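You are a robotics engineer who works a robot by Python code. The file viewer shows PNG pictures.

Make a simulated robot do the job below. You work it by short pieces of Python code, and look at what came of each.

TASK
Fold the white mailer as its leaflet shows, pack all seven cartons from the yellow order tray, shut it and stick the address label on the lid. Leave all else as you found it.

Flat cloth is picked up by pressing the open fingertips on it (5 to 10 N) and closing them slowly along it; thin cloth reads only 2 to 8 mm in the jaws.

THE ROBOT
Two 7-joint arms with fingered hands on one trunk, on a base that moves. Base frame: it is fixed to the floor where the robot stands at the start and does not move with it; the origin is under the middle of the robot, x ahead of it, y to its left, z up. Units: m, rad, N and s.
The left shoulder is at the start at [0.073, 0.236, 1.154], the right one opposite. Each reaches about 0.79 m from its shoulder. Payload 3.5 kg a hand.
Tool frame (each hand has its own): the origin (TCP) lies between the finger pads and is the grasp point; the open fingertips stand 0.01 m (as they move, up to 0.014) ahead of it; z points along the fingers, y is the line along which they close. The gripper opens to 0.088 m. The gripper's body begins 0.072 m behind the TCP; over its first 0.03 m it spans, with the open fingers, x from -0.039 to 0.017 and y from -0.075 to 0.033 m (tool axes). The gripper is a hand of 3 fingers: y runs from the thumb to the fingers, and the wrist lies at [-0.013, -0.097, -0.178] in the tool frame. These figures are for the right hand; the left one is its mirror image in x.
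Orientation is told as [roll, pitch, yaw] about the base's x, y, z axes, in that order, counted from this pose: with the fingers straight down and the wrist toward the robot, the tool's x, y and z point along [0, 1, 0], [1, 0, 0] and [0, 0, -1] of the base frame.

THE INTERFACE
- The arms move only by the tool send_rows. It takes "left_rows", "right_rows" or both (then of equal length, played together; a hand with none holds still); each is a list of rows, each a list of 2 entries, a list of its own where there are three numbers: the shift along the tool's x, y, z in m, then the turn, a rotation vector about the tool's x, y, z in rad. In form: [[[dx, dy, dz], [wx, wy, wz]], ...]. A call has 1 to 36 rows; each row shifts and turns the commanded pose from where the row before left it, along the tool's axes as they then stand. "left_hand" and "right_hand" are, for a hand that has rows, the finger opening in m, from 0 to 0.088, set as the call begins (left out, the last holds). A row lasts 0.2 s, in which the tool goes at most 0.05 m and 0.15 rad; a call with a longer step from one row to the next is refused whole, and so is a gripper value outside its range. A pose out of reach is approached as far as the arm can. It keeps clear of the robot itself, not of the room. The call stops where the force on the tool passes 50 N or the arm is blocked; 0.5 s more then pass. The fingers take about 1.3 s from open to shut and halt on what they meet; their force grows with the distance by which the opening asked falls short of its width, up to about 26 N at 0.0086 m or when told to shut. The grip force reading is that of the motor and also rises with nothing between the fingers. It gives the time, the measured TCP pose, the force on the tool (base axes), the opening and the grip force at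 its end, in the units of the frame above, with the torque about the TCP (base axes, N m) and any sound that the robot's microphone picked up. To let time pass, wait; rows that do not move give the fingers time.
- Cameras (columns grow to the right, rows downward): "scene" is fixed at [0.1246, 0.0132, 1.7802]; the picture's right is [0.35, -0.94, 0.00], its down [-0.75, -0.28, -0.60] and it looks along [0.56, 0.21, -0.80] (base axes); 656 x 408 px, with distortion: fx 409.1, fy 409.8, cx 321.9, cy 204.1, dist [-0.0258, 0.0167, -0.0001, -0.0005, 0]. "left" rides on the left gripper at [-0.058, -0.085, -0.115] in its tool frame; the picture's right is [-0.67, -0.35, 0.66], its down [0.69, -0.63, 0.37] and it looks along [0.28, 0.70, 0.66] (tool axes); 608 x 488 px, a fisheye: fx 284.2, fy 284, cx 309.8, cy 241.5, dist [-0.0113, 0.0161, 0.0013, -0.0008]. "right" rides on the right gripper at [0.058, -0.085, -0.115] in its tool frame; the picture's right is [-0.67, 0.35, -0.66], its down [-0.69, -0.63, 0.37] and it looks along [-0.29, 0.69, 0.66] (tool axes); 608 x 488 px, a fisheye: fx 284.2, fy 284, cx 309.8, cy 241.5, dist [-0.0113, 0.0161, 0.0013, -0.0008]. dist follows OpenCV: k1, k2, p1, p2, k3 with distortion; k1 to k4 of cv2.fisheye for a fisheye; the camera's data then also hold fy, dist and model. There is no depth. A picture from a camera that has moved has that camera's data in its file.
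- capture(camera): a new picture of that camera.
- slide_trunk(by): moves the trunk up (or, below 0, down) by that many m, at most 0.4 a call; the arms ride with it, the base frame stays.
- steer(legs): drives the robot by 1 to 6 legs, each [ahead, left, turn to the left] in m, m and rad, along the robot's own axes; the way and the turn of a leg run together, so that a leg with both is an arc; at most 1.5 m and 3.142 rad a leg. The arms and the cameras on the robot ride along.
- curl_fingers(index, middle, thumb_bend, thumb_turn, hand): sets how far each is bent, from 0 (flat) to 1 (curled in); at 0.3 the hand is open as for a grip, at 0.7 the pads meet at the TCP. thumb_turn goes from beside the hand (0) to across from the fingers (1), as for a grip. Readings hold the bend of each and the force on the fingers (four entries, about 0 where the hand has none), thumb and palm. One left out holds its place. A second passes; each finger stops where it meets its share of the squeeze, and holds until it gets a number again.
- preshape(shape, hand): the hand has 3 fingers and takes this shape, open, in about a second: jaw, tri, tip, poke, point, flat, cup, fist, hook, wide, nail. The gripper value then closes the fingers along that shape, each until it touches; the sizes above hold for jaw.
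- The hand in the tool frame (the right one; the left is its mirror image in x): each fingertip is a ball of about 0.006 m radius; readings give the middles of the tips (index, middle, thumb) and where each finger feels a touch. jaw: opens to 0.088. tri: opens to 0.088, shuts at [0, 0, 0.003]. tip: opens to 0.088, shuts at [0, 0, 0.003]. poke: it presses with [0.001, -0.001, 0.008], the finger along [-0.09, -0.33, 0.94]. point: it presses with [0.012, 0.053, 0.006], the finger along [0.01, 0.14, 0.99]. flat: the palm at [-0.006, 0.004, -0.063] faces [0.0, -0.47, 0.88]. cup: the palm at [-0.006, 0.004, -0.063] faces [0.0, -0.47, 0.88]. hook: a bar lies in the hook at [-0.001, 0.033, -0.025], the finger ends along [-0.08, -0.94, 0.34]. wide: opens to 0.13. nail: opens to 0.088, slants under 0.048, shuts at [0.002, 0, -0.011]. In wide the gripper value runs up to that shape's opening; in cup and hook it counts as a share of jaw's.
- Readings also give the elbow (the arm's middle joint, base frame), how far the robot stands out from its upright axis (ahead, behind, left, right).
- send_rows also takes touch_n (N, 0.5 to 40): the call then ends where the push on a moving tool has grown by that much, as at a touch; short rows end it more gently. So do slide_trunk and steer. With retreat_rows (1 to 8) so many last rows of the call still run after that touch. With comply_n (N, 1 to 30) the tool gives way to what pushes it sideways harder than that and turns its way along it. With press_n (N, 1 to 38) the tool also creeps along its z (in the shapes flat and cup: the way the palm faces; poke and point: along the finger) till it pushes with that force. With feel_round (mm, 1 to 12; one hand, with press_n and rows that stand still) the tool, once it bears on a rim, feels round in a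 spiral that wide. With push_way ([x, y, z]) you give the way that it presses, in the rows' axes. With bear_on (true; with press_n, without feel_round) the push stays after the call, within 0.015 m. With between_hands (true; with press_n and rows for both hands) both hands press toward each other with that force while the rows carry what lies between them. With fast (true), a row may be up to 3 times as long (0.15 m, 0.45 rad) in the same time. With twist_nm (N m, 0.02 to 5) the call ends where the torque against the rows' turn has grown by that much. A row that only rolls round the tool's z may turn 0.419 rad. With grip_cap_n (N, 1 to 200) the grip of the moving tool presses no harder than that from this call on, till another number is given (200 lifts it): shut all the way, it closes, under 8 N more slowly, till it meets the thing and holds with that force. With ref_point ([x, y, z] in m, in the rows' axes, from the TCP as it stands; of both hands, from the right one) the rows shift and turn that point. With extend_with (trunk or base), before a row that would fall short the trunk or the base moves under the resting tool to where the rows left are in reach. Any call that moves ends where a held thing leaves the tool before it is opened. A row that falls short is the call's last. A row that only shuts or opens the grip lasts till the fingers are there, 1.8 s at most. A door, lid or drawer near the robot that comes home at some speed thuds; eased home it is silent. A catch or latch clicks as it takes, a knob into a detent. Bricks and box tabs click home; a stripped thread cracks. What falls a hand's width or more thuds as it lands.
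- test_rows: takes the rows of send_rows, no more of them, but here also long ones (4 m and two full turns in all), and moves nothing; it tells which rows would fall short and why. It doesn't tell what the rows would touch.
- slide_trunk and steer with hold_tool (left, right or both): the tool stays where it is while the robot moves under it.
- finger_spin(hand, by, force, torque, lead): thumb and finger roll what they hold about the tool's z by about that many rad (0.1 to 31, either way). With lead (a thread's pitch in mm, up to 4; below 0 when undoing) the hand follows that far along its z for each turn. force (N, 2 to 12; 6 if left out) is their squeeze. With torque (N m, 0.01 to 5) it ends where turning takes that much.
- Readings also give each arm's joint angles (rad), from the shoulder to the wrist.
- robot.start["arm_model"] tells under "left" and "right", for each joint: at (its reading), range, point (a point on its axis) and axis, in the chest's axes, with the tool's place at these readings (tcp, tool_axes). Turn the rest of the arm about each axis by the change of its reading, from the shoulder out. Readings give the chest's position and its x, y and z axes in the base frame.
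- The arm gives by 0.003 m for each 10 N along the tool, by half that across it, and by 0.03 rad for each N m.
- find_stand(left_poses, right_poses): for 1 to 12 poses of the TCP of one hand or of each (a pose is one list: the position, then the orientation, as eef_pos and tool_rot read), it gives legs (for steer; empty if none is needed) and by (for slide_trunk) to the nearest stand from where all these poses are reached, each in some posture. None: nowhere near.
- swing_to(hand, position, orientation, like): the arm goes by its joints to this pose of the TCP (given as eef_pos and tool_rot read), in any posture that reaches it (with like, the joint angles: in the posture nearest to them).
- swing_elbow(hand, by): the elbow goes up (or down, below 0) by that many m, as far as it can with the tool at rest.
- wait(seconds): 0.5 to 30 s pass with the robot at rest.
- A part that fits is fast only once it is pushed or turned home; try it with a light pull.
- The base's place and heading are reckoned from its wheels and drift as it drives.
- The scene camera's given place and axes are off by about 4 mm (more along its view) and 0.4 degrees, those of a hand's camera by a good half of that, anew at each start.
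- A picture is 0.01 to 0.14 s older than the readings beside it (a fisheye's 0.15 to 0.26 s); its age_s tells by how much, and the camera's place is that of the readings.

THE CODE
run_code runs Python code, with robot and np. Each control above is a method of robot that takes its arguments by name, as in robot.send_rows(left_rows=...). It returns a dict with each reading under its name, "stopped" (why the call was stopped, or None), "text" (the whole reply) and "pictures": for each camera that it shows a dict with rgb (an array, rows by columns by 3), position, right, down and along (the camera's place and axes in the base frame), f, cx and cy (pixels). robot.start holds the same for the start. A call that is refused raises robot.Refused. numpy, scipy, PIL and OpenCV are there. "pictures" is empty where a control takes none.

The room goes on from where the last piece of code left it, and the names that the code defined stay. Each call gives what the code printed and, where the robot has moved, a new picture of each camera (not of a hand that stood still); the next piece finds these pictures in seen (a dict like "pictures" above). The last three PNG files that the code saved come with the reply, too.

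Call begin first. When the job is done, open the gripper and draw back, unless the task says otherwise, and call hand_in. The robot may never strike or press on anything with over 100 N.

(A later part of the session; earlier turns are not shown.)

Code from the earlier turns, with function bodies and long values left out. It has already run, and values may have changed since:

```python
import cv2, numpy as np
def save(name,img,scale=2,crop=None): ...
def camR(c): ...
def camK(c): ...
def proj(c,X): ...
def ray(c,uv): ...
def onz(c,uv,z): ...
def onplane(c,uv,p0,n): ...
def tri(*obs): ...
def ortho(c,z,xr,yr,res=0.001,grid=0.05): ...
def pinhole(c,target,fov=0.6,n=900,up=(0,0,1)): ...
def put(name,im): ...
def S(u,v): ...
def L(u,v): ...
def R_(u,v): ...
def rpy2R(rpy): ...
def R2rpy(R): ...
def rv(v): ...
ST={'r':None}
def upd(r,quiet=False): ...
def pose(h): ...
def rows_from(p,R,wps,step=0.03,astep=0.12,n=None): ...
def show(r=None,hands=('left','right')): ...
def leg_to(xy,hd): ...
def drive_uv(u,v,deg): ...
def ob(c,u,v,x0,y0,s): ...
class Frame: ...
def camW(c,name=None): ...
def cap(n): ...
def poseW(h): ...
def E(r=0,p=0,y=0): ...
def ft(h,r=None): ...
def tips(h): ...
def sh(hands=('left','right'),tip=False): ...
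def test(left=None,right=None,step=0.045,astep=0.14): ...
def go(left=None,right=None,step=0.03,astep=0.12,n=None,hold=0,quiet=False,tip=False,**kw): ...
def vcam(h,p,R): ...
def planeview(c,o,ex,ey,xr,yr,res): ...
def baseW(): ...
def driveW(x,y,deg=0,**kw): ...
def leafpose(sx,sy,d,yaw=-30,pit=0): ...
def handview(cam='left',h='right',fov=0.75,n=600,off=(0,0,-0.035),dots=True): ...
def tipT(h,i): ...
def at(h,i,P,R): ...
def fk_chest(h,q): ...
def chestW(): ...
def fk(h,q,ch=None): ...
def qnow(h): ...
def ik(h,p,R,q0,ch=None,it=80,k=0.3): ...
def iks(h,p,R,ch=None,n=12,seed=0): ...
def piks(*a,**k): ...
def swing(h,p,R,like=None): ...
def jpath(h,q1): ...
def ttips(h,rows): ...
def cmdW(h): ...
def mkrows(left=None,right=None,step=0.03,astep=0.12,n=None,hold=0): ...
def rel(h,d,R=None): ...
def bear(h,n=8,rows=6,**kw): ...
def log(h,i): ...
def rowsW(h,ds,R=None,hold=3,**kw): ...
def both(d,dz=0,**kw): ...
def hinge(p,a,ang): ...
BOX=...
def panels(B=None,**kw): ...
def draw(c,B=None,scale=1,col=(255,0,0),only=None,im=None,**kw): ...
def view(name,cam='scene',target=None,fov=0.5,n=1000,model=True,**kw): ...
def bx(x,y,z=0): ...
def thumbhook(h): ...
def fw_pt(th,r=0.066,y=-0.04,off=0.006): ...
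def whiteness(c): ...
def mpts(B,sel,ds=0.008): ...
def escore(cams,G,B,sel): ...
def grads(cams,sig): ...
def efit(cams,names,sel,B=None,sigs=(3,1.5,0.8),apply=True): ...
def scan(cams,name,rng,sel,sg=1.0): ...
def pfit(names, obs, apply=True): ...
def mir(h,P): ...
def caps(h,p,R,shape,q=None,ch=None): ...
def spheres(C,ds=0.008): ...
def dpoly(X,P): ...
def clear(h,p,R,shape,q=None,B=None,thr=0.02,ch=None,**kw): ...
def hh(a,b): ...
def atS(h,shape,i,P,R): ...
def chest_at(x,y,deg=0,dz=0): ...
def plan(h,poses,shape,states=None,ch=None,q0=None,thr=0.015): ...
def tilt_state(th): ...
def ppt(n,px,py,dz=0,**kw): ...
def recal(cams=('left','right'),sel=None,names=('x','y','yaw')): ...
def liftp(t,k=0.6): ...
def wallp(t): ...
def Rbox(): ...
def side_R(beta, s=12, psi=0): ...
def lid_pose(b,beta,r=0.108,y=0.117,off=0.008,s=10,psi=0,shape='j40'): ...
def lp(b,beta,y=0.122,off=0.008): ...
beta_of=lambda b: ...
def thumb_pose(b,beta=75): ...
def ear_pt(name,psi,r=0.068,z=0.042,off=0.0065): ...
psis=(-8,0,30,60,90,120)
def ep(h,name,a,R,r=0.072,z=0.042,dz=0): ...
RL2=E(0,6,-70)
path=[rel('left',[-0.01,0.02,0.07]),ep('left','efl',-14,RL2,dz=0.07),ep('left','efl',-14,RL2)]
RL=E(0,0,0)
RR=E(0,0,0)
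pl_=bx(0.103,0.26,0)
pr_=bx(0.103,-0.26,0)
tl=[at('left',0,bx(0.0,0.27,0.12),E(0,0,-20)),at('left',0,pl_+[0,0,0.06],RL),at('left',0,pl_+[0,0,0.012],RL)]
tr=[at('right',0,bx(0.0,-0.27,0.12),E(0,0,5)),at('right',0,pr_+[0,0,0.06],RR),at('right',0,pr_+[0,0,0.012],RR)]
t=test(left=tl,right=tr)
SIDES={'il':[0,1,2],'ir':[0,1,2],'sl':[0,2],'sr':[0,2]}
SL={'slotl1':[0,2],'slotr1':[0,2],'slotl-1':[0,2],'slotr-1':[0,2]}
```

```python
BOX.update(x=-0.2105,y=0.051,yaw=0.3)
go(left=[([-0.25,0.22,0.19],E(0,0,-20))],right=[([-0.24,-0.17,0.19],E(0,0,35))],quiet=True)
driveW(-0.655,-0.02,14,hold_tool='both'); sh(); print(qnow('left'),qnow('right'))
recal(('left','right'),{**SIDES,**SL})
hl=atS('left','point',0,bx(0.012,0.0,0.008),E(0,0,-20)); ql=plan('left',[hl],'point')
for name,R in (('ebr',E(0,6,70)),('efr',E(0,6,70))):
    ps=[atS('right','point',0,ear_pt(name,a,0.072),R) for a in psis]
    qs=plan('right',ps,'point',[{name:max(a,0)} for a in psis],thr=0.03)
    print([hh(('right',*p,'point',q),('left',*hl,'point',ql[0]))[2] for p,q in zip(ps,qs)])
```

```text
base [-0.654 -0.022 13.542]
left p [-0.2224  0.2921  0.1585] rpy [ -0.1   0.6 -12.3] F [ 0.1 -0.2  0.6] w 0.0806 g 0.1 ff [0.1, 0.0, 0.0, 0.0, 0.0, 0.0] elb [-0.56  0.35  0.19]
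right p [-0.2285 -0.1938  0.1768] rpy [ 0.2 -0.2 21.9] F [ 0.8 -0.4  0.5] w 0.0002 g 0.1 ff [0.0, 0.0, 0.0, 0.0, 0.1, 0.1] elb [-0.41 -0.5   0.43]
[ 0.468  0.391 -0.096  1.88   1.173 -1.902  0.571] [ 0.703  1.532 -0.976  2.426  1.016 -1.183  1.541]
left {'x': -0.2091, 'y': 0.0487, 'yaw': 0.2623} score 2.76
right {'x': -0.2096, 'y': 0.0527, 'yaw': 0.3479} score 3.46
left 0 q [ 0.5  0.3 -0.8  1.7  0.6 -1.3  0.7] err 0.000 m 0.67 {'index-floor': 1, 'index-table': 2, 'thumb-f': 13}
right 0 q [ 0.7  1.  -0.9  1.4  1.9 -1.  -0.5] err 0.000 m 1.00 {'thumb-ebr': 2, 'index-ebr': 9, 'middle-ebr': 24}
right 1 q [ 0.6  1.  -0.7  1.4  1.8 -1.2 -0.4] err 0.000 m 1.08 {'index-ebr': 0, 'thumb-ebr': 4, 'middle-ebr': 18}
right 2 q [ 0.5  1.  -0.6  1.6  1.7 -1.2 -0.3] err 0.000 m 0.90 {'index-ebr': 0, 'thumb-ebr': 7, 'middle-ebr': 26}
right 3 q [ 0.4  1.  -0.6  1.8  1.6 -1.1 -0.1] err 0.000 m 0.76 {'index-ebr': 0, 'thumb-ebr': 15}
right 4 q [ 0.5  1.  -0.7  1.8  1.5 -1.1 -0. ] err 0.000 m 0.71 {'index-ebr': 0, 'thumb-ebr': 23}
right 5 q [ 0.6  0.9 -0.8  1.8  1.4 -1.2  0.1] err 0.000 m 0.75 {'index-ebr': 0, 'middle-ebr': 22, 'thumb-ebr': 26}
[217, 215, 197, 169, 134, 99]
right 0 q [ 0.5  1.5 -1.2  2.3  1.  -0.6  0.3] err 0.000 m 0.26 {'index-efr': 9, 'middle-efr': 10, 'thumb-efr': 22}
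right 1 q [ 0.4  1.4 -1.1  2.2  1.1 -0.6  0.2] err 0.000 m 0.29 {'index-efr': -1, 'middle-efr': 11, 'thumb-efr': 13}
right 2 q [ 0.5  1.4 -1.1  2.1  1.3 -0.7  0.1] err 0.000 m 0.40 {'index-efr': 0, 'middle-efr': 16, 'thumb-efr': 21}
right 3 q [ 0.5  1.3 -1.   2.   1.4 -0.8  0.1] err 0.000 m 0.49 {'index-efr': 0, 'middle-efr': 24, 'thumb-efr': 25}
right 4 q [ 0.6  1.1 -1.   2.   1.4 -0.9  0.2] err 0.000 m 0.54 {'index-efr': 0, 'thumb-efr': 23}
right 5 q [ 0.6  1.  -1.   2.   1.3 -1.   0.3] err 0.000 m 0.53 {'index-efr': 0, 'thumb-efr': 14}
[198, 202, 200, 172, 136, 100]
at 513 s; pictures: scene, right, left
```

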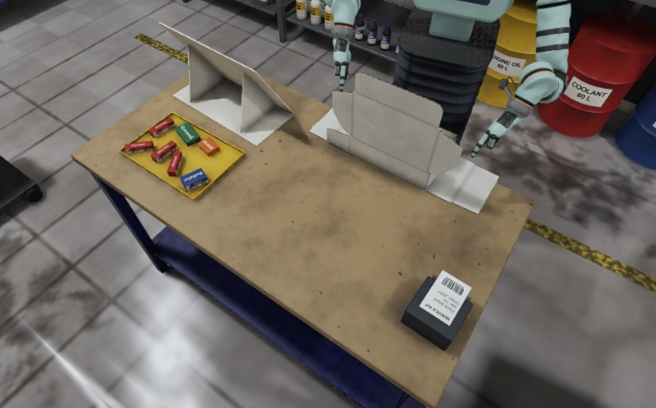

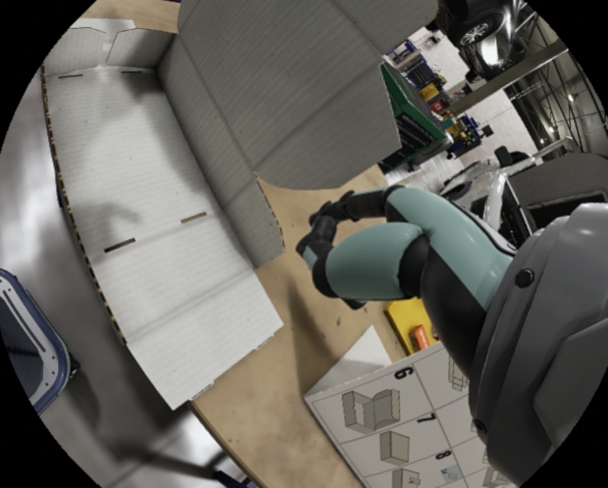

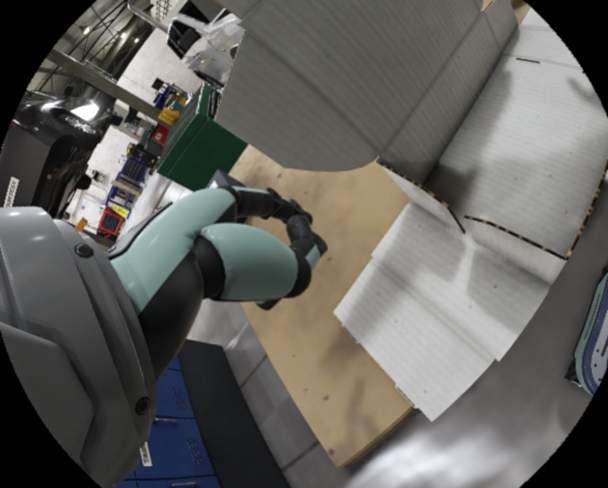

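```python
def upd(r,quiet=False):
    ST['r']=r
    if r.get('stopped') : print('STOPPED:',r['stopped'])
    for l in r['text'].split('\n'):
        k=l.split(':')[0]
        if not (k.startswith(('left_','right_','time_s','trunk travel','robot x','stands out','chest ')) or 'joints allow' in k) and l!=r.get('stopped'): print('  !!',l)
    return r
def sh(hands=('left','right'),tip=False):
    r=ST['r']
    for h in hands:
        p,R=poseW(h)
        print(h,'p',p,'rpy',np.degrees(R2rpy(R)).round(1),'F',ft(h).round(1),'w',r[h+'_gripper_width'],'g',r[h+'_grasp_force'],'ff',r[h+'_finger forces'],'q',qnow(h).round(1),'touch',r.get(h+'_touch'))
        if tip: print('   tips',tips(h).round(4).tolist())
def hold_floor(h,x,y,R,n=14,via=0.12):
    P=bx(x,y,0)
    go(**{h:[at(h,0,P+[0,0,via],R),at(h,0,P+[0,0,0.013],R)]},hold=1,quiet=True); return bear(h,n,rows=10)
hold_floor('left',0.012,0.0,E(0,0,-20),n=10,via=0.15)
RR=E(0,6,72)
path=[at('right',0,bx(0.06,-0.27,0.14),RR),at('right',0,bx(0.113,-0.25,0.06),RR),ep('right','ebr',-10,RR)]
plan('right',path,'point',thr=0.04)
t=test(right=path+[ep('right','ebr',a,RR) for a in (0,30,60,90,120)])
```

```text
left p [-0.2403  0.077   0.0054] rpy [ -0.3  -1.  -20.1] F [-2.3  1.6  9.3] w 0.0 g 0.1 ff [9.1, 0.0, 0.0, 0.0, 0.0, 0.0] q [ 0.4  0.3 -0.8  1.6  0.6 -1.3  0.7] touch [[-0.0135, 0.056, 0.0044], None, None]
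   tips [[-0.1949, 0.0466, 0.0064], [-0.2442, 0.0866, 0.0531], [-0.2211, 0.0548, 0.0277]]
right 0 q [ 0.6  1.4 -0.8  1.7  2.1 -1.1 -0.5] err 0.000 m 0.76 {}
right 1 q [ 0.5  1.  -0.5  1.3  1.9 -1.3 -0.5] err 0.000 m 0.99 {'index-ebr': 26, 'wrist-leaflet': 27, 'fore-leaflet': 37}
right 2 q [ 0.5  0.8 -0.5  1.3  1.7 -1.4 -0.5] err 0.000 m 1.15 {'thumb-ebr': 3, 'index-ebr': 12, 'middle-ebr': 27, 'index-table': 36, 'index-sr': 40}
every row is in reach
at 519 s; pictures: scene, left
```

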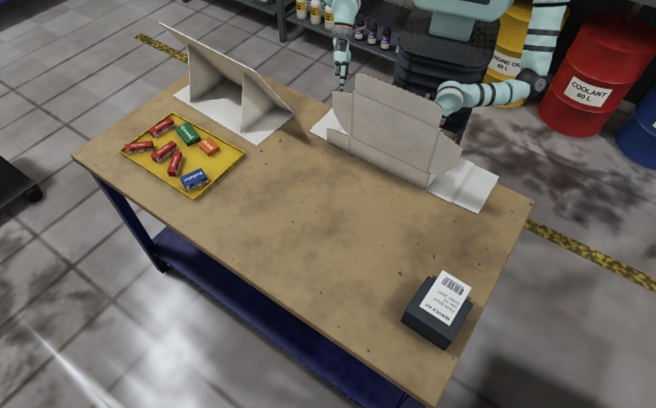

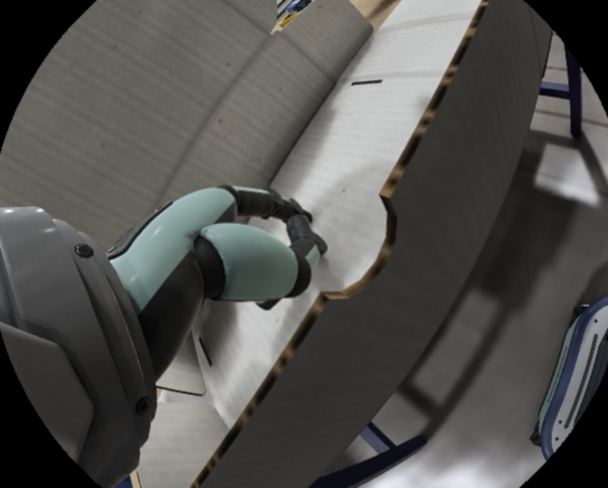

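```python
path=[at('right',0,bx(0.06,-0.255,0.13),RR),at('right',0,bx(0.108,-0.243,0.06),RR),ep('right','ebr',-8,RR)]
go(right=path,hold=1,quiet=True)
go(right=[ep('right','ebr',a,RR) for a in (0,15,30,45,60,75,90,105,119)],step=0.007,hold=8,quiet=True); log('right',0)
go(right=[ep('right','ebr',a,RR) for a in (105,90,75,60,50)],step=0.008,hold=2,quiet=True)
path=[rel('right',[-0.01,-0.02,0.07]),ep('right','efr',-14,RR,dz=0.07),ep('right','efr',-14,RR)]
t=test(right=path+[ep('right','efr',a,RR) for a in (0,30,60,90,120)])
if 'every row' in t:
    go(right=path,hold=1,quiet=True); print(qnow('right'))
    go(right=[ep('right','efr',a,RR) for a in (0,15,30,45,60,75,90,105,119)],step=0.007,hold=8,quiet=True); log('right',0)
    go(right=[ep('right','efr',a,RR) for a in (105,90,75,60,50)],step=0.008,hold=2,quiet=True)
    go(right=[rel('right',[0.0,0.0,0.07]),at('right',0,bx(0.0,-0.17,0.16),RR)],hold=3,quiet=True)
    c=cap('right'); scan([c],'efr',np.arange(50,120,1.),{'efr':[0,1,2,3]}); scan([c],'ebr',np.arange(50,120,1.),{'ebr':[0,1,2,3]})
    view('a.png',c,fov=1.3,target=bx(0.0,-0.10,0.02),efr=86,ebr=86);
```

```text
tip [-0.1829 -0.0543  0.0453] F [-0.2 -0.7  0.2] ff [0.5, 0.0, 0.0, 0.0, 0.0] touch-centre mm [4.9 5.1 2.5] [0.3, 1.0, 0.98, 0.87]
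every row is in reach
[ 0.48   1.47  -1.201  2.274  1.023 -0.597  0.276]
tip [-0.2383 -0.0559  0.0451] F [ 0.3 -0.6  0.2] ff [0.6, 0.1, 0.1, 0.0, 0.0] touch-centre mm [-1.9  5.5  2.3] [0.3, 1.0, 0.98, 0.87]
efr [(84.0, np.float64(3.19)), (82.0, np.float64(2.96)), (105.0, np.float64(1.66))]
ebr [(88.0, np.float64(2.67)), (91.0, np.float64(2.29)), (101.0, np.float64(1.62))]
at 549 s; pictures: scene, right, left, a.png
```

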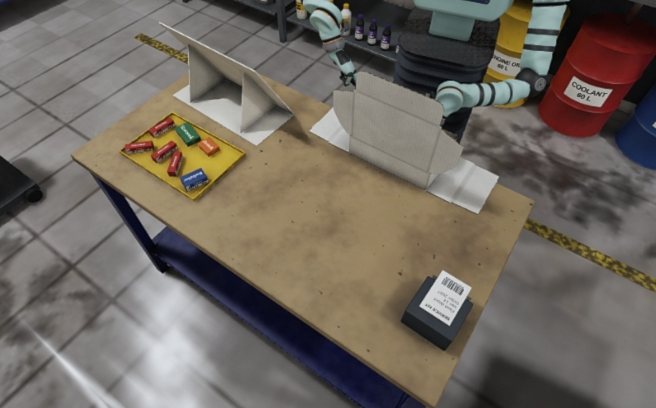

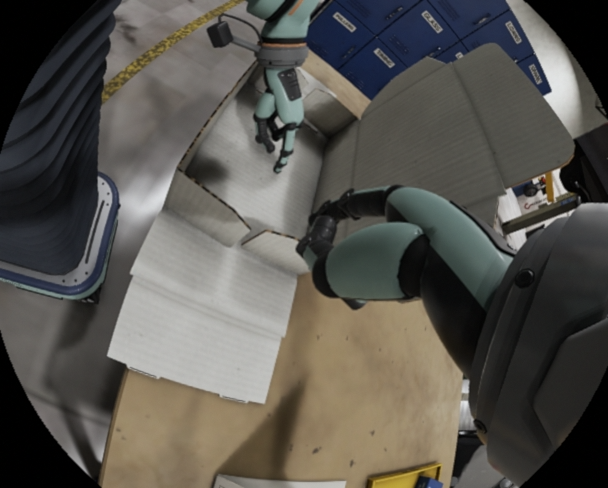

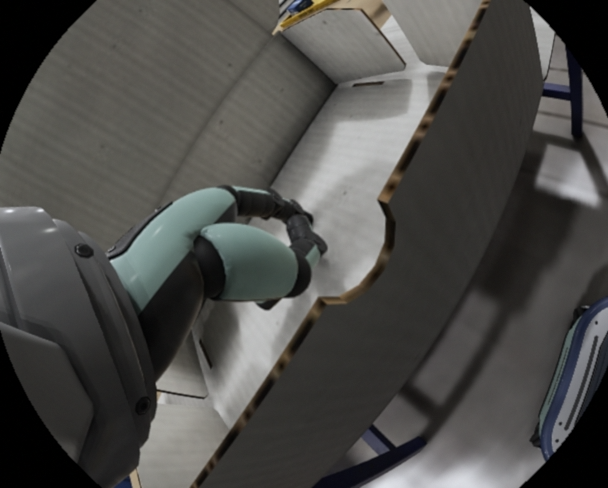

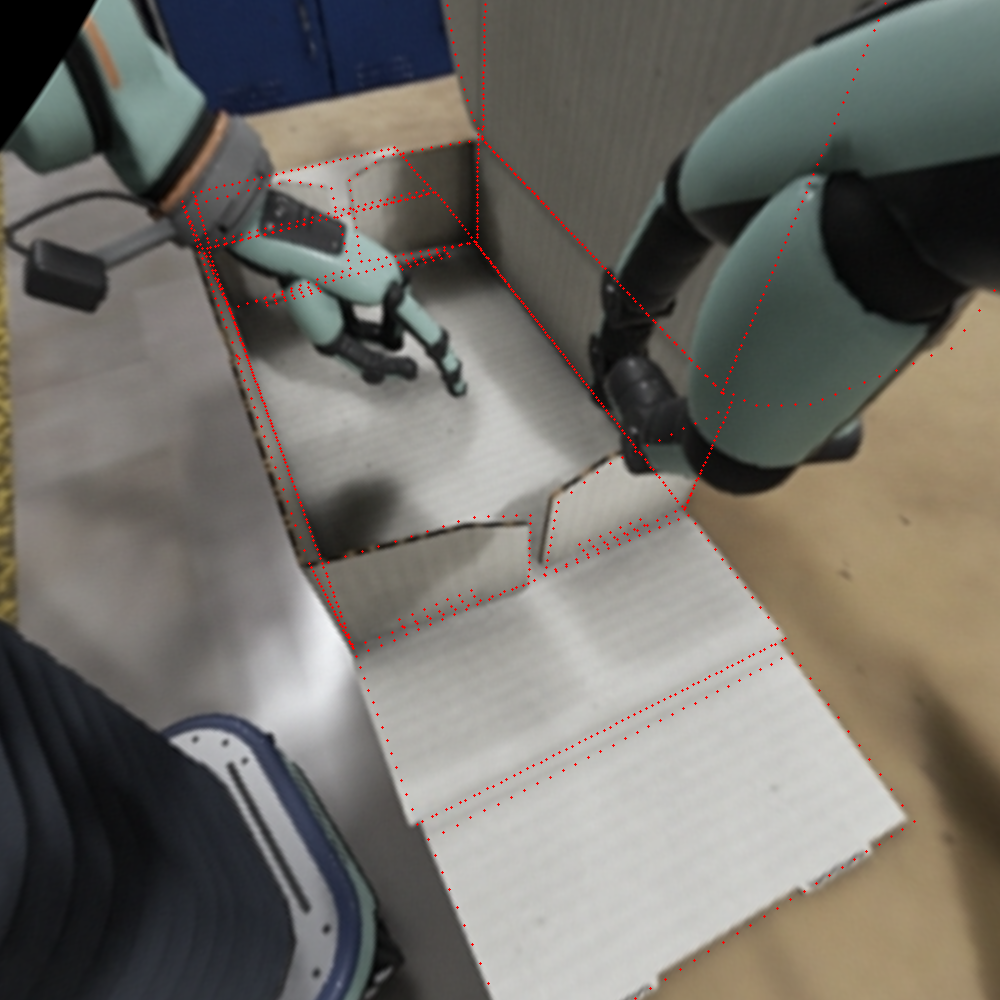

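```python
BOX.update(efr=84,ebr=88)
go(left=[rel('left',[0,0,0.012]),rel('left',[0,0,0.14])],quiet=True)
driveW(-0.76,0.0,10)
thumbhook('right')
go(left=[([-0.28,0.17,0.17],E(0,0,-25))],right=[([-0.30,-0.14,0.17],E(0,0,25))],hold=2)
recal(('left','right'),{**SIDES,**SL}); efit([cap('scene')],['x','y','yaw'],{'il':[1,2],'ir':[1,2],'sl':[2],'sr':[2],'b':[3]},apply=False)
put('a.png',np.hstack([draw(cap('left'),scale=1.6),draw(cap('right'),scale=1.6)]))
def side_pt(s,th,r=0.066,x=-0.083,off=0.007):
    t=np.radians(th); return bx(x,s*(0.138+r*np.cos(t)+off*np.sin(t)),0.001+r*np.sin(t)-off*np.cos(t))
def hookR(s,th): return Rbox()@rv([s*np.radians(0.45*max(th,0)),0,0])@E(0,-20,0)
ths=(-6,20,45,70,88)
ps=[atS('right','thook',2,side_pt(-1,t),hookR(-1,t)) for t in ths]
qs=plan('right',ps,'thook',[dict(sr=max(t,0)) for t in ths])
hl=atS('left','point',0,bx(0.012,0.015,0.008),E(0,0,-25)); ql=plan('left',[hl],'point')
print([hh(('right',*p,'thook',q),('left',*hl,'point',ql[0])) for p,q in zip(ps,qs)])
```

```text
base [-0.767  0.004  9.875]
[[0.0099, 0.0799, -0.0222], [-0.0094, 0.0714, -0.0062], [0.0009, -0.0306, -0.0117]] [0.01, 0.15, 0.38, 1.0]
left p [-0.2788  0.1697  0.1698] rpy [  0.1  -0.  -25. ] F [-1.1 -0.1 -0.2] w 0.0806 g 0.1 ff [0.0, 0.0, 0.0, 0.1, 0.0, 0.0] q [ 0.7  0.4 -0.4  1.8  1.2 -1.8  0.7] touch None
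right p [-0.3011 -0.1407  0.1713] rpy [ 0.1  0.2 25.1] F [ 0.2  0.4 -0.6] w 0.0957 g 0.0 ff [0.1, 0.0, 0.1, 0.0, 0.1, 0.0] q [ 0.9  1.3 -1.1  2.2  1.1 -1.2  1.4] touch None
left {'x': -0.213, 'y': 0.0479, 'yaw': 0.1739} score 4.17
right {'x': -0.2116, 'y': 0.0507, 'yaw': 0.3289} score 3.88
{'x': -0.2106, 'y': 0.0502, 'yaw': 0.3157} score 5.27
right 0 q [ 0.2  0.7 -0.8  1.7 -0.1 -1.1  1.6] err 0.000 m 0.79 {'thumb-sr': 7, 'thumb-pr': 13}
right 1 q [ 0.2  0.5 -0.6  1.8 -0.  -1.3  1.4] err 0.000 m 0.71 {'thumb-sr': 0, 'thumb-pr': 8, 'thumb-ir': 15}
right 2 q [ 0.2  0.4 -0.6  1.8 -0.1 -1.5  1.2] err 0.000 m 0.69 {'thumb-sr': 0, 'thumb-pr': 8, 'thumb-ir': 14}
right 3 q [ 0.3  0.3 -0.6  1.8 -0.2 -1.6  1.1] err 0.000 m 0.66 {'thumb-sr': 0, 'thumb-pr': 7, 'thumb-f': 10, 'thumb-efr': 11, 'thumb-ir': 13}
right 4 q [ 0.3  0.2 -0.6  1.7 -0.3 -1.7  1. ] err 0.000 m 0.57 {'thumb-sr': 0, 'thumb-f': 5, 'thumb-efr': 5, 'thumb-pr': 7, 'thumb-ir': 10, 'middle-ir': 11}
left 0 q [ 0.8  0.2 -0.8  1.2  0.8 -1.   0.5] err 0.000 m 0.64 {'index-floor': 1, 'index-table': 2}
[('cam', 'cam', 149), ('cam', 'cam', 131), ('cam', 'cam', 105), ('cam', 'cam', 75), ('cam', 'cam', 57)]
at 565 s; pictures: scene, right, left, a.png
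```

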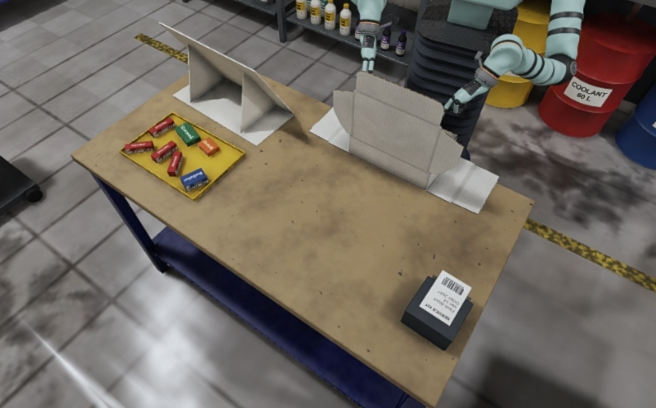

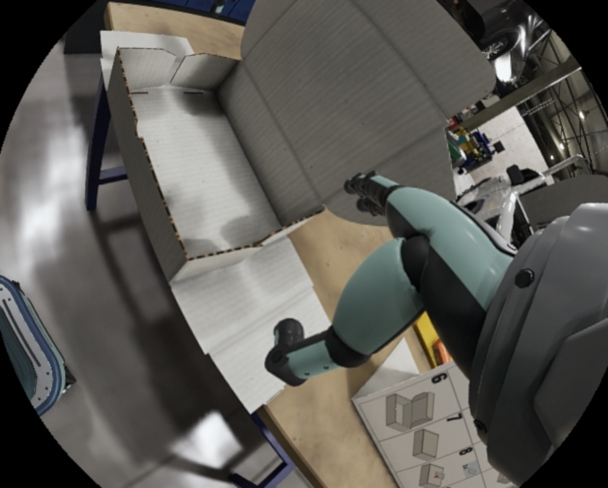

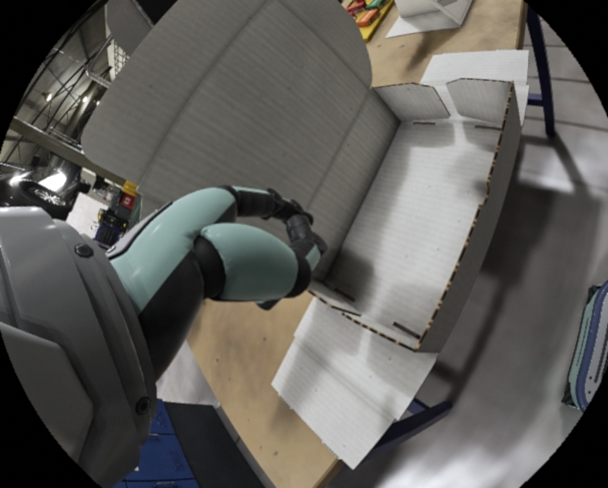

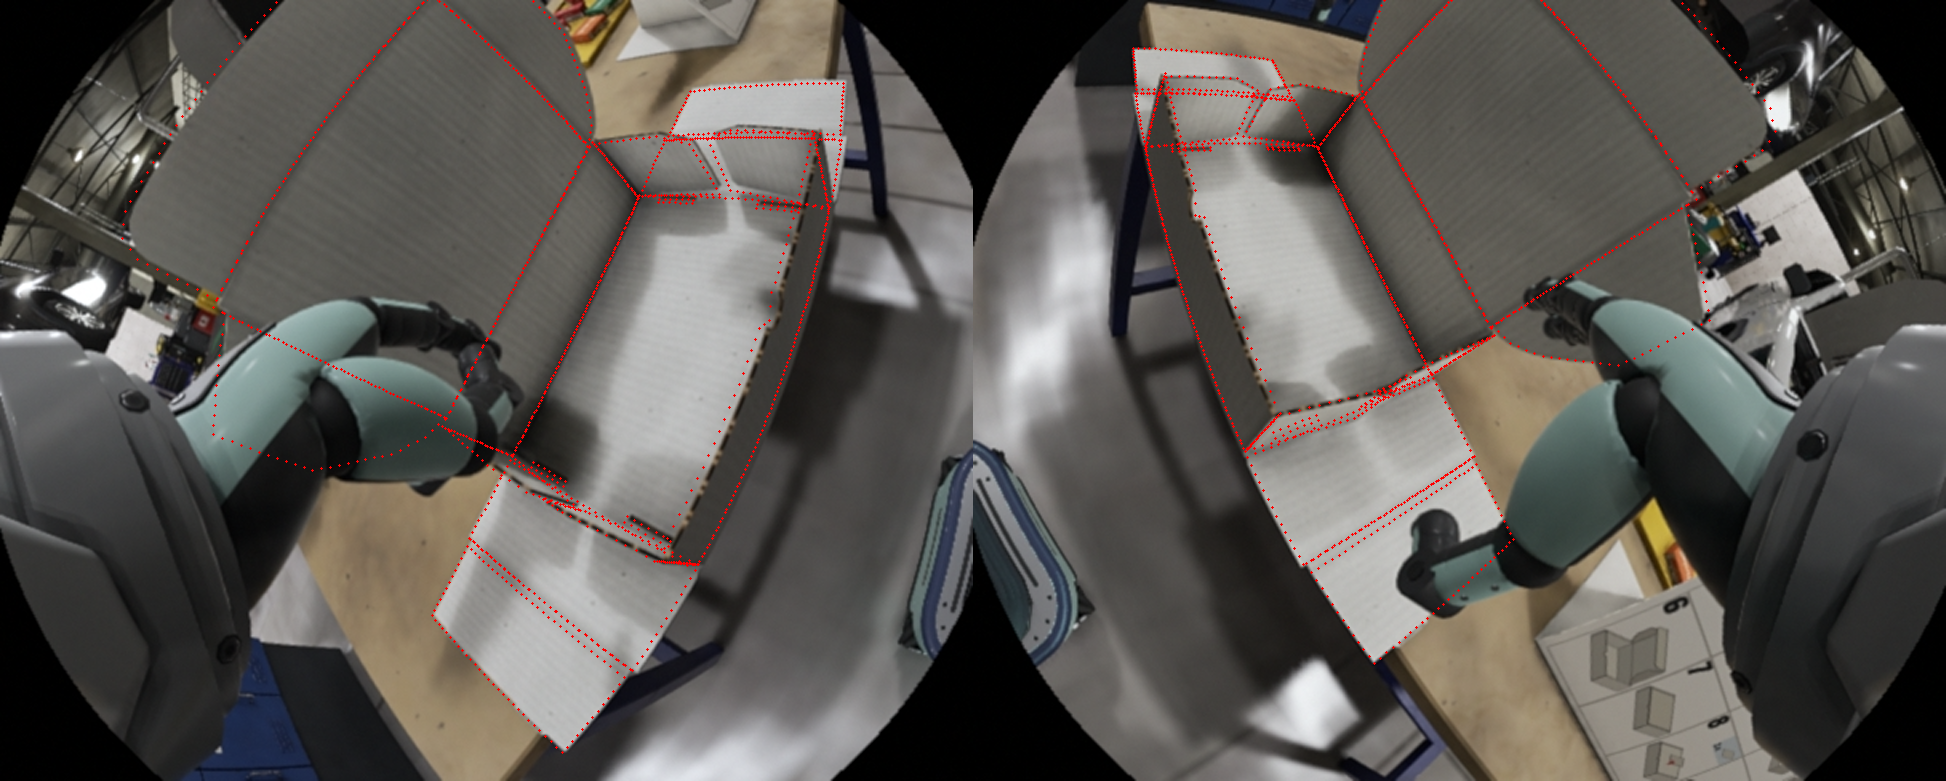

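```python
BOX.update(x=-0.2123,y=0.0493,yaw=0.3,f=87)
hold_floor('left',0.012,0.015,E(0,0,-25),n=15,via=0.15)
print(ST['r']['right_fingertips'])
def sp_(h,s,th,**k): return at(h,2,side_pt(s,th,**k),hookR(s,th))
path=[at('right',2,side_pt(-1,-5,x=-0.115)+[0,0,0.10],hookR(-1,0)),sp_('right',-1,-5,x=-0.115)]
t=test(right=path+[sp_('right',-1,a) for a in (-5,20,45,70,88)])
go(right=path,hold=1,quiet=True)
go(right=[sp_('right',-1,-4)],step=0.005,hold=2,quiet=True); log('right',2)
go(right=[sp_('right',-1,a) for a in (5,15)],step=0.004,hold=2,quiet=True); log('right',2)
go(right=[sp_('right',-1,a) for a in (30,45)],step=0.004,hold=3,quiet=True); log('right',2)
view('a.png','left',fov=1.0,target=bx(0.0,-0.15,0.04),sr=45);
```

```text
left p [-0.2425  0.0956  0.0066] rpy [ -0.2  -1.5 -25.1] F [-4.1  4.  14.6] w 0.0 g 0.1 ff [14.7, 0.1, 0.1, 0.1, 0.0, 0.1] q [ 0.7  0.2 -0.8  1.2  0.8 -1.   0.5] touch [[-0.0124, 0.0561, 0.0038], None, None]
   tips [[-0.1996, 0.0623, 0.0074], [-0.2459, 0.1056, 0.0543], [-0.2254, 0.0718, 0.0292]]
[[0.0099, 0.0799, -0.0222], [-0.0091, 0.089, -0.0167], [0.0009, -0.0306, -0.0117]]
every row is in reach
tip [-0.2939 -0.1561 -0.0103] F [-2.  -0.5  0.3] ff [0.0, 0.0, 0.0, 0.2, 2.0] touch-centre mm [-12.   -3.   12.2] [0.01, 0.0, 0.38, 1.0]
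tip [-0.2938 -0.1552  0.0095] F [ 0.1  0.2 -2.6] ff [0.0, 0.0, 0.1, 0.0, 2.3] touch-centre mm [-8.8  1.4  6.5] [0.01, 0.0, 0.38, 1.0]
tip [-0.2944 -0.1427  0.0425] F [ 0.1 -0.7 -2.6] ff [0.1, 0.1, 0.1, 0.1, 2.2] touch-centre mm [-6.1  4.   3.9] [0.01, 0.0, 0.38, 1.0]
at 580 s; pictures: scene, right, left, a.png
```

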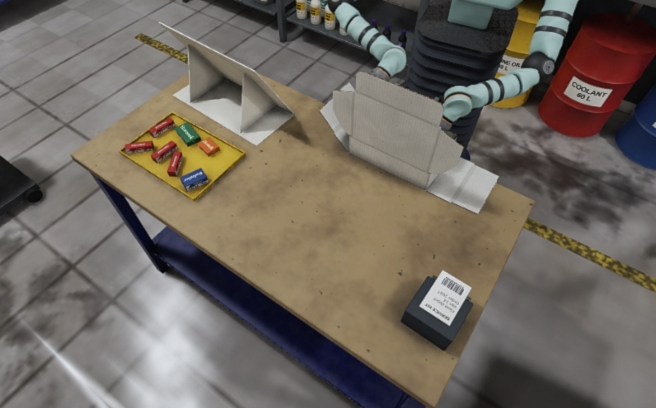

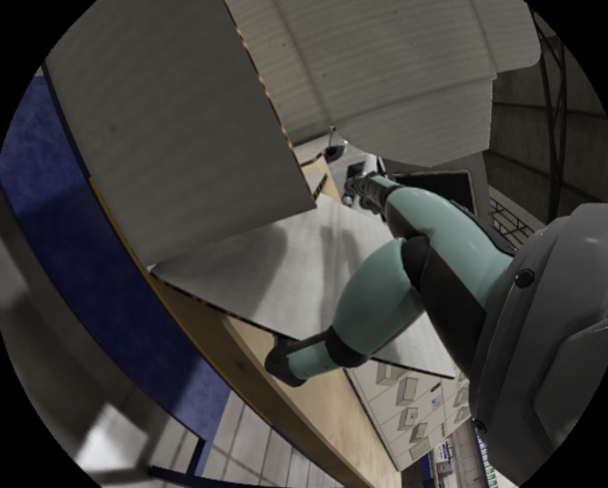

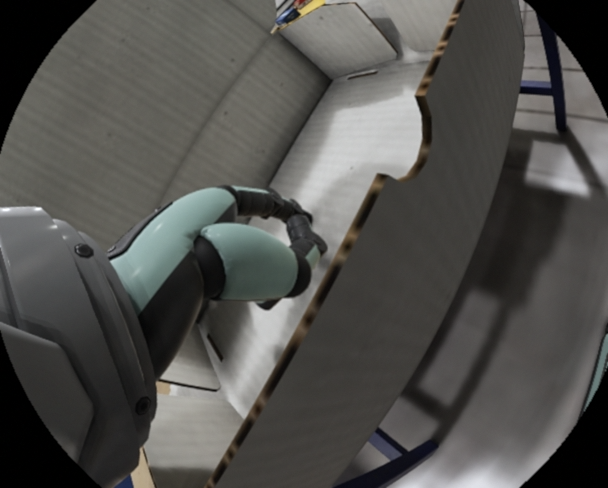

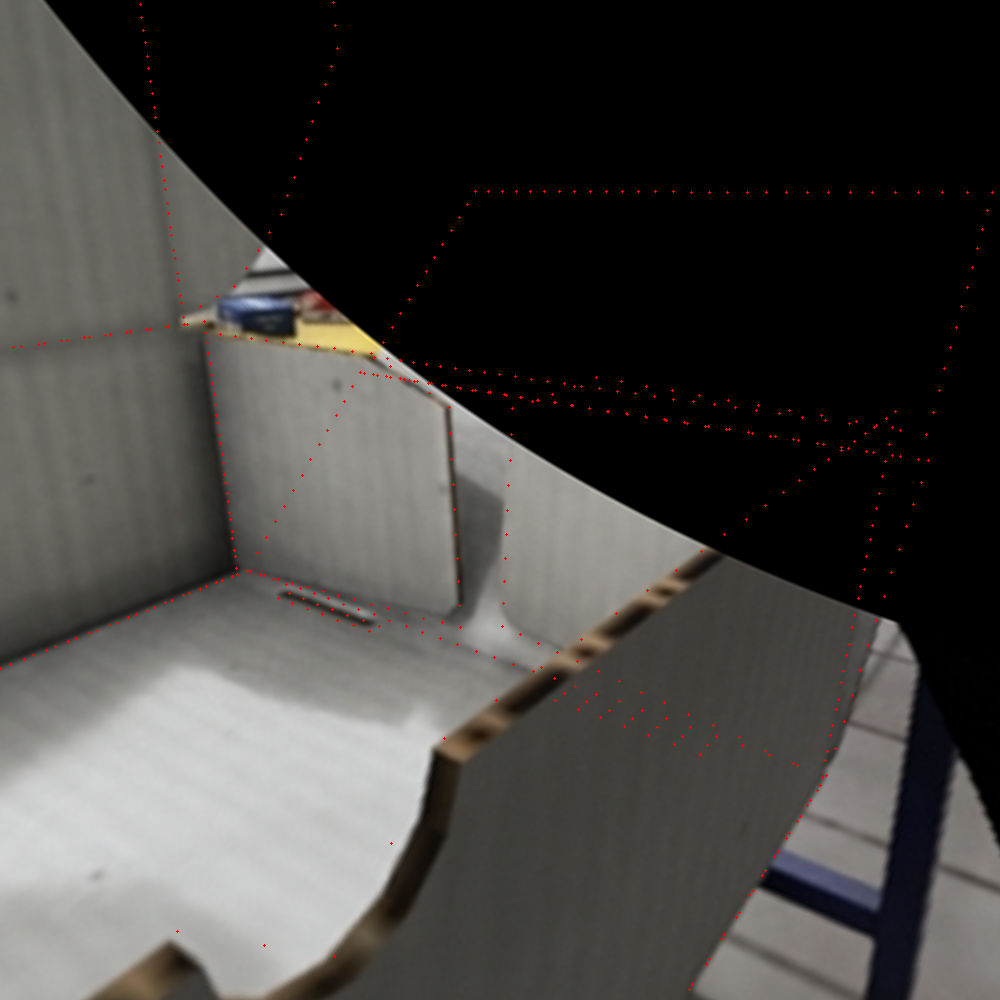

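```python
for seg in ((55,65),(72,79),(84,88)):
    go(right=[sp_('right',-1,a) for a in seg],step=0.003,hold=4,quiet=True); log('right',2)
upd(robot.wait(seconds=3))
c=cap('right'); put('b.png',draw(c,scale=2,sr=88))
view('c.png',fov=0.45,target=bx(0,-0.1,0.1),sr=88);
go(right=[sp_('right',-1,a) for a in (75,60,48)],step=0.005,hold=3,quiet=True); log('right',2)
go(right=[sp_('right',-1,45,x=-0.125)],step=0.005,quiet=True)
c=cap('scene'); scan([c],'sr',np.arange(30,90,1.),{'ir':[0,1,2]})
```

```text
tip [-0.2926 -0.1236  0.0568] F [-0.8 -1.3 -1.8] ff [0.1, 0.0, 0.0, 0.0, 1.9] touch-centre mm [-6.1  5.5  3.2] [0.01, 0.0, 0.38, 1.0]
tip [-0.2941 -0.1096  0.0641] F [ 0.1 -2.  -1.1] ff [0.0, 0.1, 0.0, 0.0, 1.8] touch-centre mm [-5.6  5.1  2.1] [0.01, 0.0, 0.38, 1.0]
tip [-0.2944 -0.0985  0.0673] F [ 0.  -1.9 -0.9] ff [0.1, 0.0, 0.0, 0.1, 1.9] touch-centre mm [-4.8  5.4  0.6] [0.01, 0.0, 0.38, 1.0]
tip [-0.2935 -0.139   0.0458] F [-0.2  0.  -0.2] ff [0.0, 0.0, 0.0, 0.0, 0.0] touch-centre mm None [0.01, 0.0, 0.38, 1.0]
sr [(57.0, np.float64(3.21)), (35.0, np.float64(1.55)), (37.0, np.float64(1.54))]
at 595 s; pictures: scene, right, b.png, c.png
```

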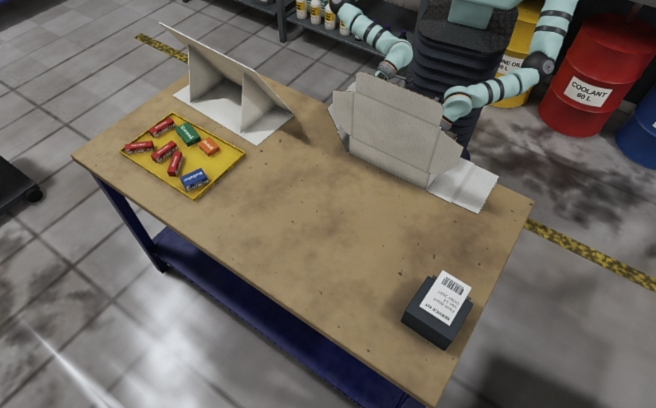

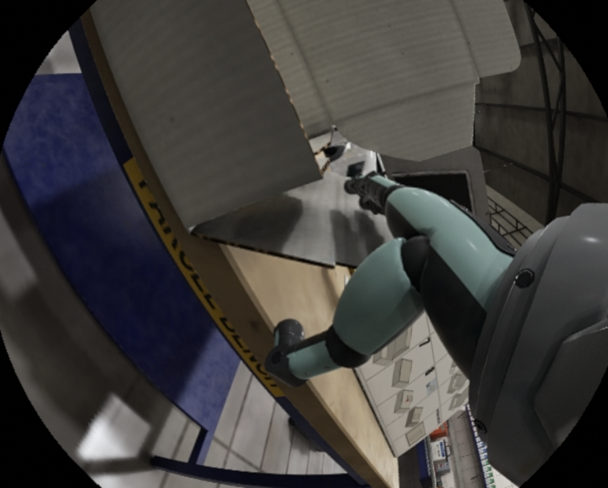

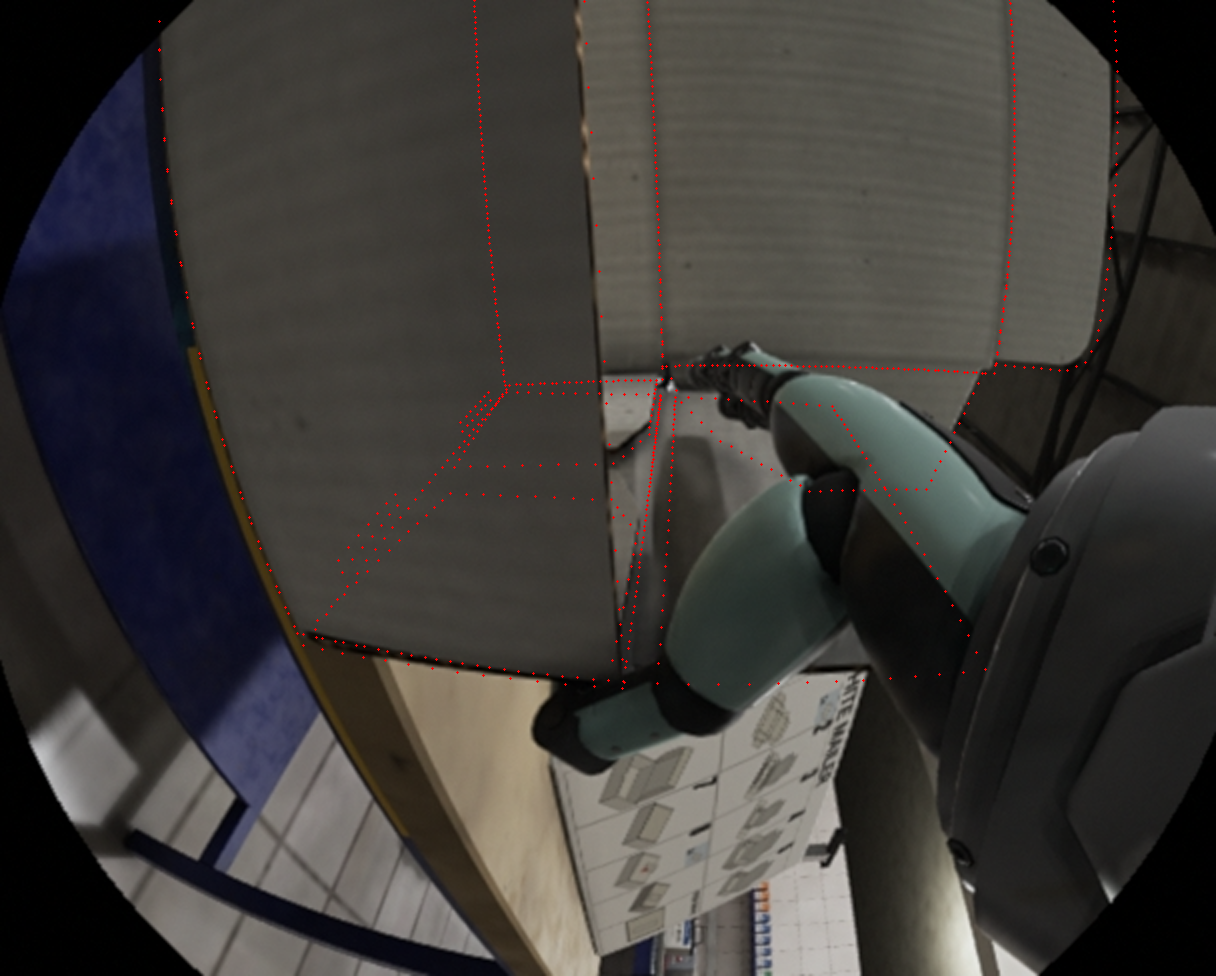

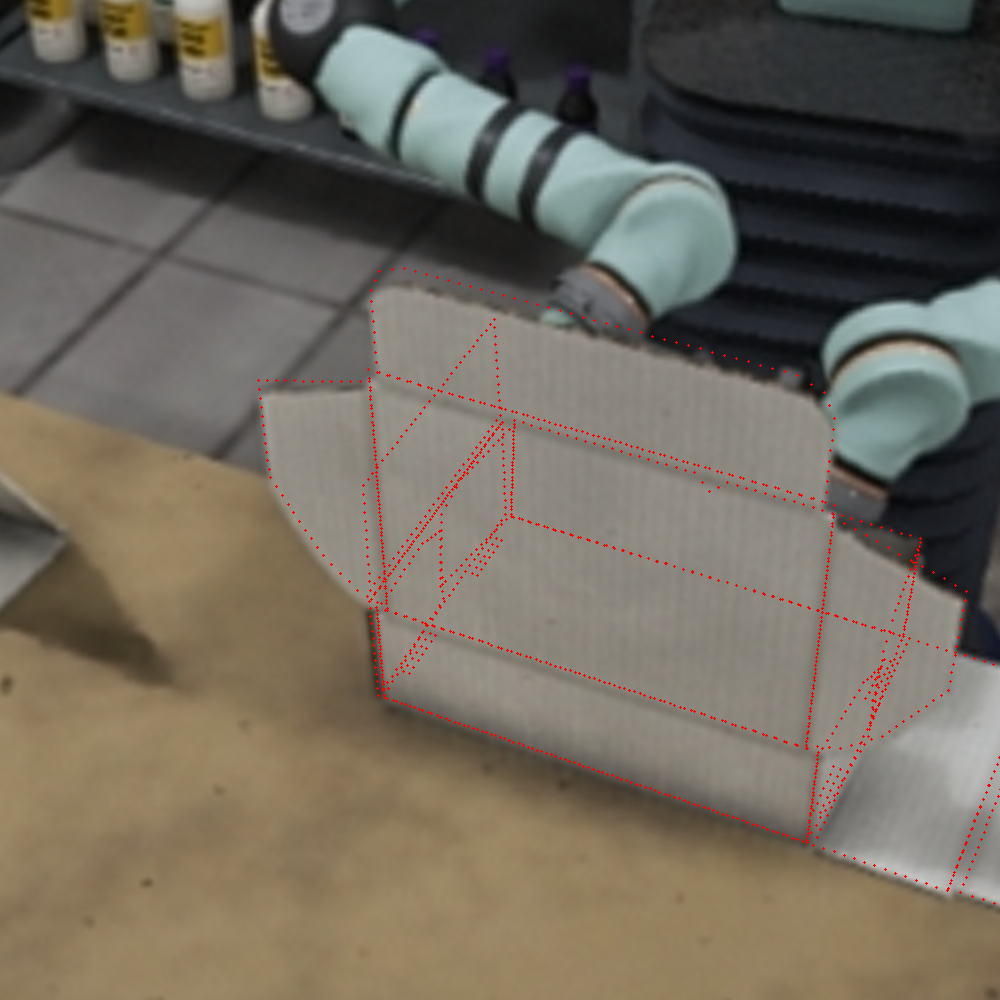

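```python
BOX.update(sr=57,b=86)
go(right=[rel('right',[-0.06,0,0.02]),([-0.37,-0.12,0.20],E(0,0,20))],quiet=True)
go(left=[rel('left',[0,0,0.012]),rel('left',[0,0,0.14]),([-0.34,0.24,0.17],E(0,-10,-10))],quiet=True)
upd(robot.preshape(shape='point',hand='right')); thumbhook('left'); upd(robot.wait(seconds=1)); print(ST['r']['left_fingertips'],ST['r']['right_fingertips'])
ps=[atS('left','thook',2,side_pt(1,t),hookR(1,t)) for t in ths]
qs=plan('left',ps,'thook',[dict(sl=max(t,0)) for t in ths])
hr=atS('right','point',0,bx(0.012,-0.015,0.008),E(0,0,25)); qr=plan('right',[(hr[0]+[0,0,0.14],hr[1]),hr],'point')
print([hh(('left',*p,'thook',q),('right',*hr,'point',qr[1])) for p,q in zip(ps,qs)])
recal(('left','right'),{**SIDES,**SL});
```

```text
[[-0.0106, 0.0806, -0.0218], [0.0087, 0.0889, -0.0158], [-0.0003, -0.0292, -0.0113]] [0.0, 0.0, 0.38, 1.0]
[[-0.0106, 0.0806, -0.0218], [0.0087, 0.0889, -0.0158], [-0.0003, -0.0292, -0.0113]] [[0.0103, 0.0527, 0.0002], [-0.0086, -0.0062, -0.0483], [0.0147, 0.0258, -0.0218]]
left 0 q [ 0.3  0.4 -0.5  1.4  0.1 -0.7  0.8] err 0.000 m 0.78 {'thumb-sl': 7, 'thumb-pl': 13}
left 1 q [ 0.4  0.4 -0.6  1.5  0.1 -0.9  0.9] err 0.000 m 0.80 {'thumb-sl': 0, 'thumb-pl': 8, 'thumb-il': 15}
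left 2 q [ 0.4  0.4 -0.7  1.6 -0.  -1.1  0.9] err 0.000 m 0.78 {'thumb-sl': 0, 'thumb-pl': 8, 'thumb-il': 14}
left 3 q [ 0.5  0.3 -0.7  1.6 -0.1 -1.3  0.9] err 0.000 m 0.71 {'thumb-sl': 0, 'thumb-pl': 7, 'thumb-f': 9, 'thumb-efl': 10, 'thumb-il': 13}
left 4 q [ 0.5  0.3 -0.8  1.6 -0.1 -1.5  0.9] err 0.000 m 0.65 {'thumb-sl': 0, 'thumb-f': 3, 'thumb-efl': 5, 'thumb-pl': 7, 'thumb-il': 10, 'middle-il': 11}
right 0 q [ 0.9  0.7 -0.9  1.8  1.1 -1.5  1.3] err 0.000 m 0.75 {}
right 1 q [ 0.7  0.5 -1.   1.5  0.7 -1.1  1.2] err 0.000 m 0.91 {'index-floor': 1, 'index-table': 2}
[('cam', 'cam', 147), ('cam', 'cam', 130), ('cam', 'cam', 103), ('cam', 'cam', 74), ('cam', 'cam', 55)]
left {'x': -0.2103, 'y': 0.0495, 'yaw': 0.1756} score 2.97
right {'x': -0.2101, 'y': 0.0488, 'yaw': 0.9663} score 3.16
at 612 s; pictures: scene, right, left
```

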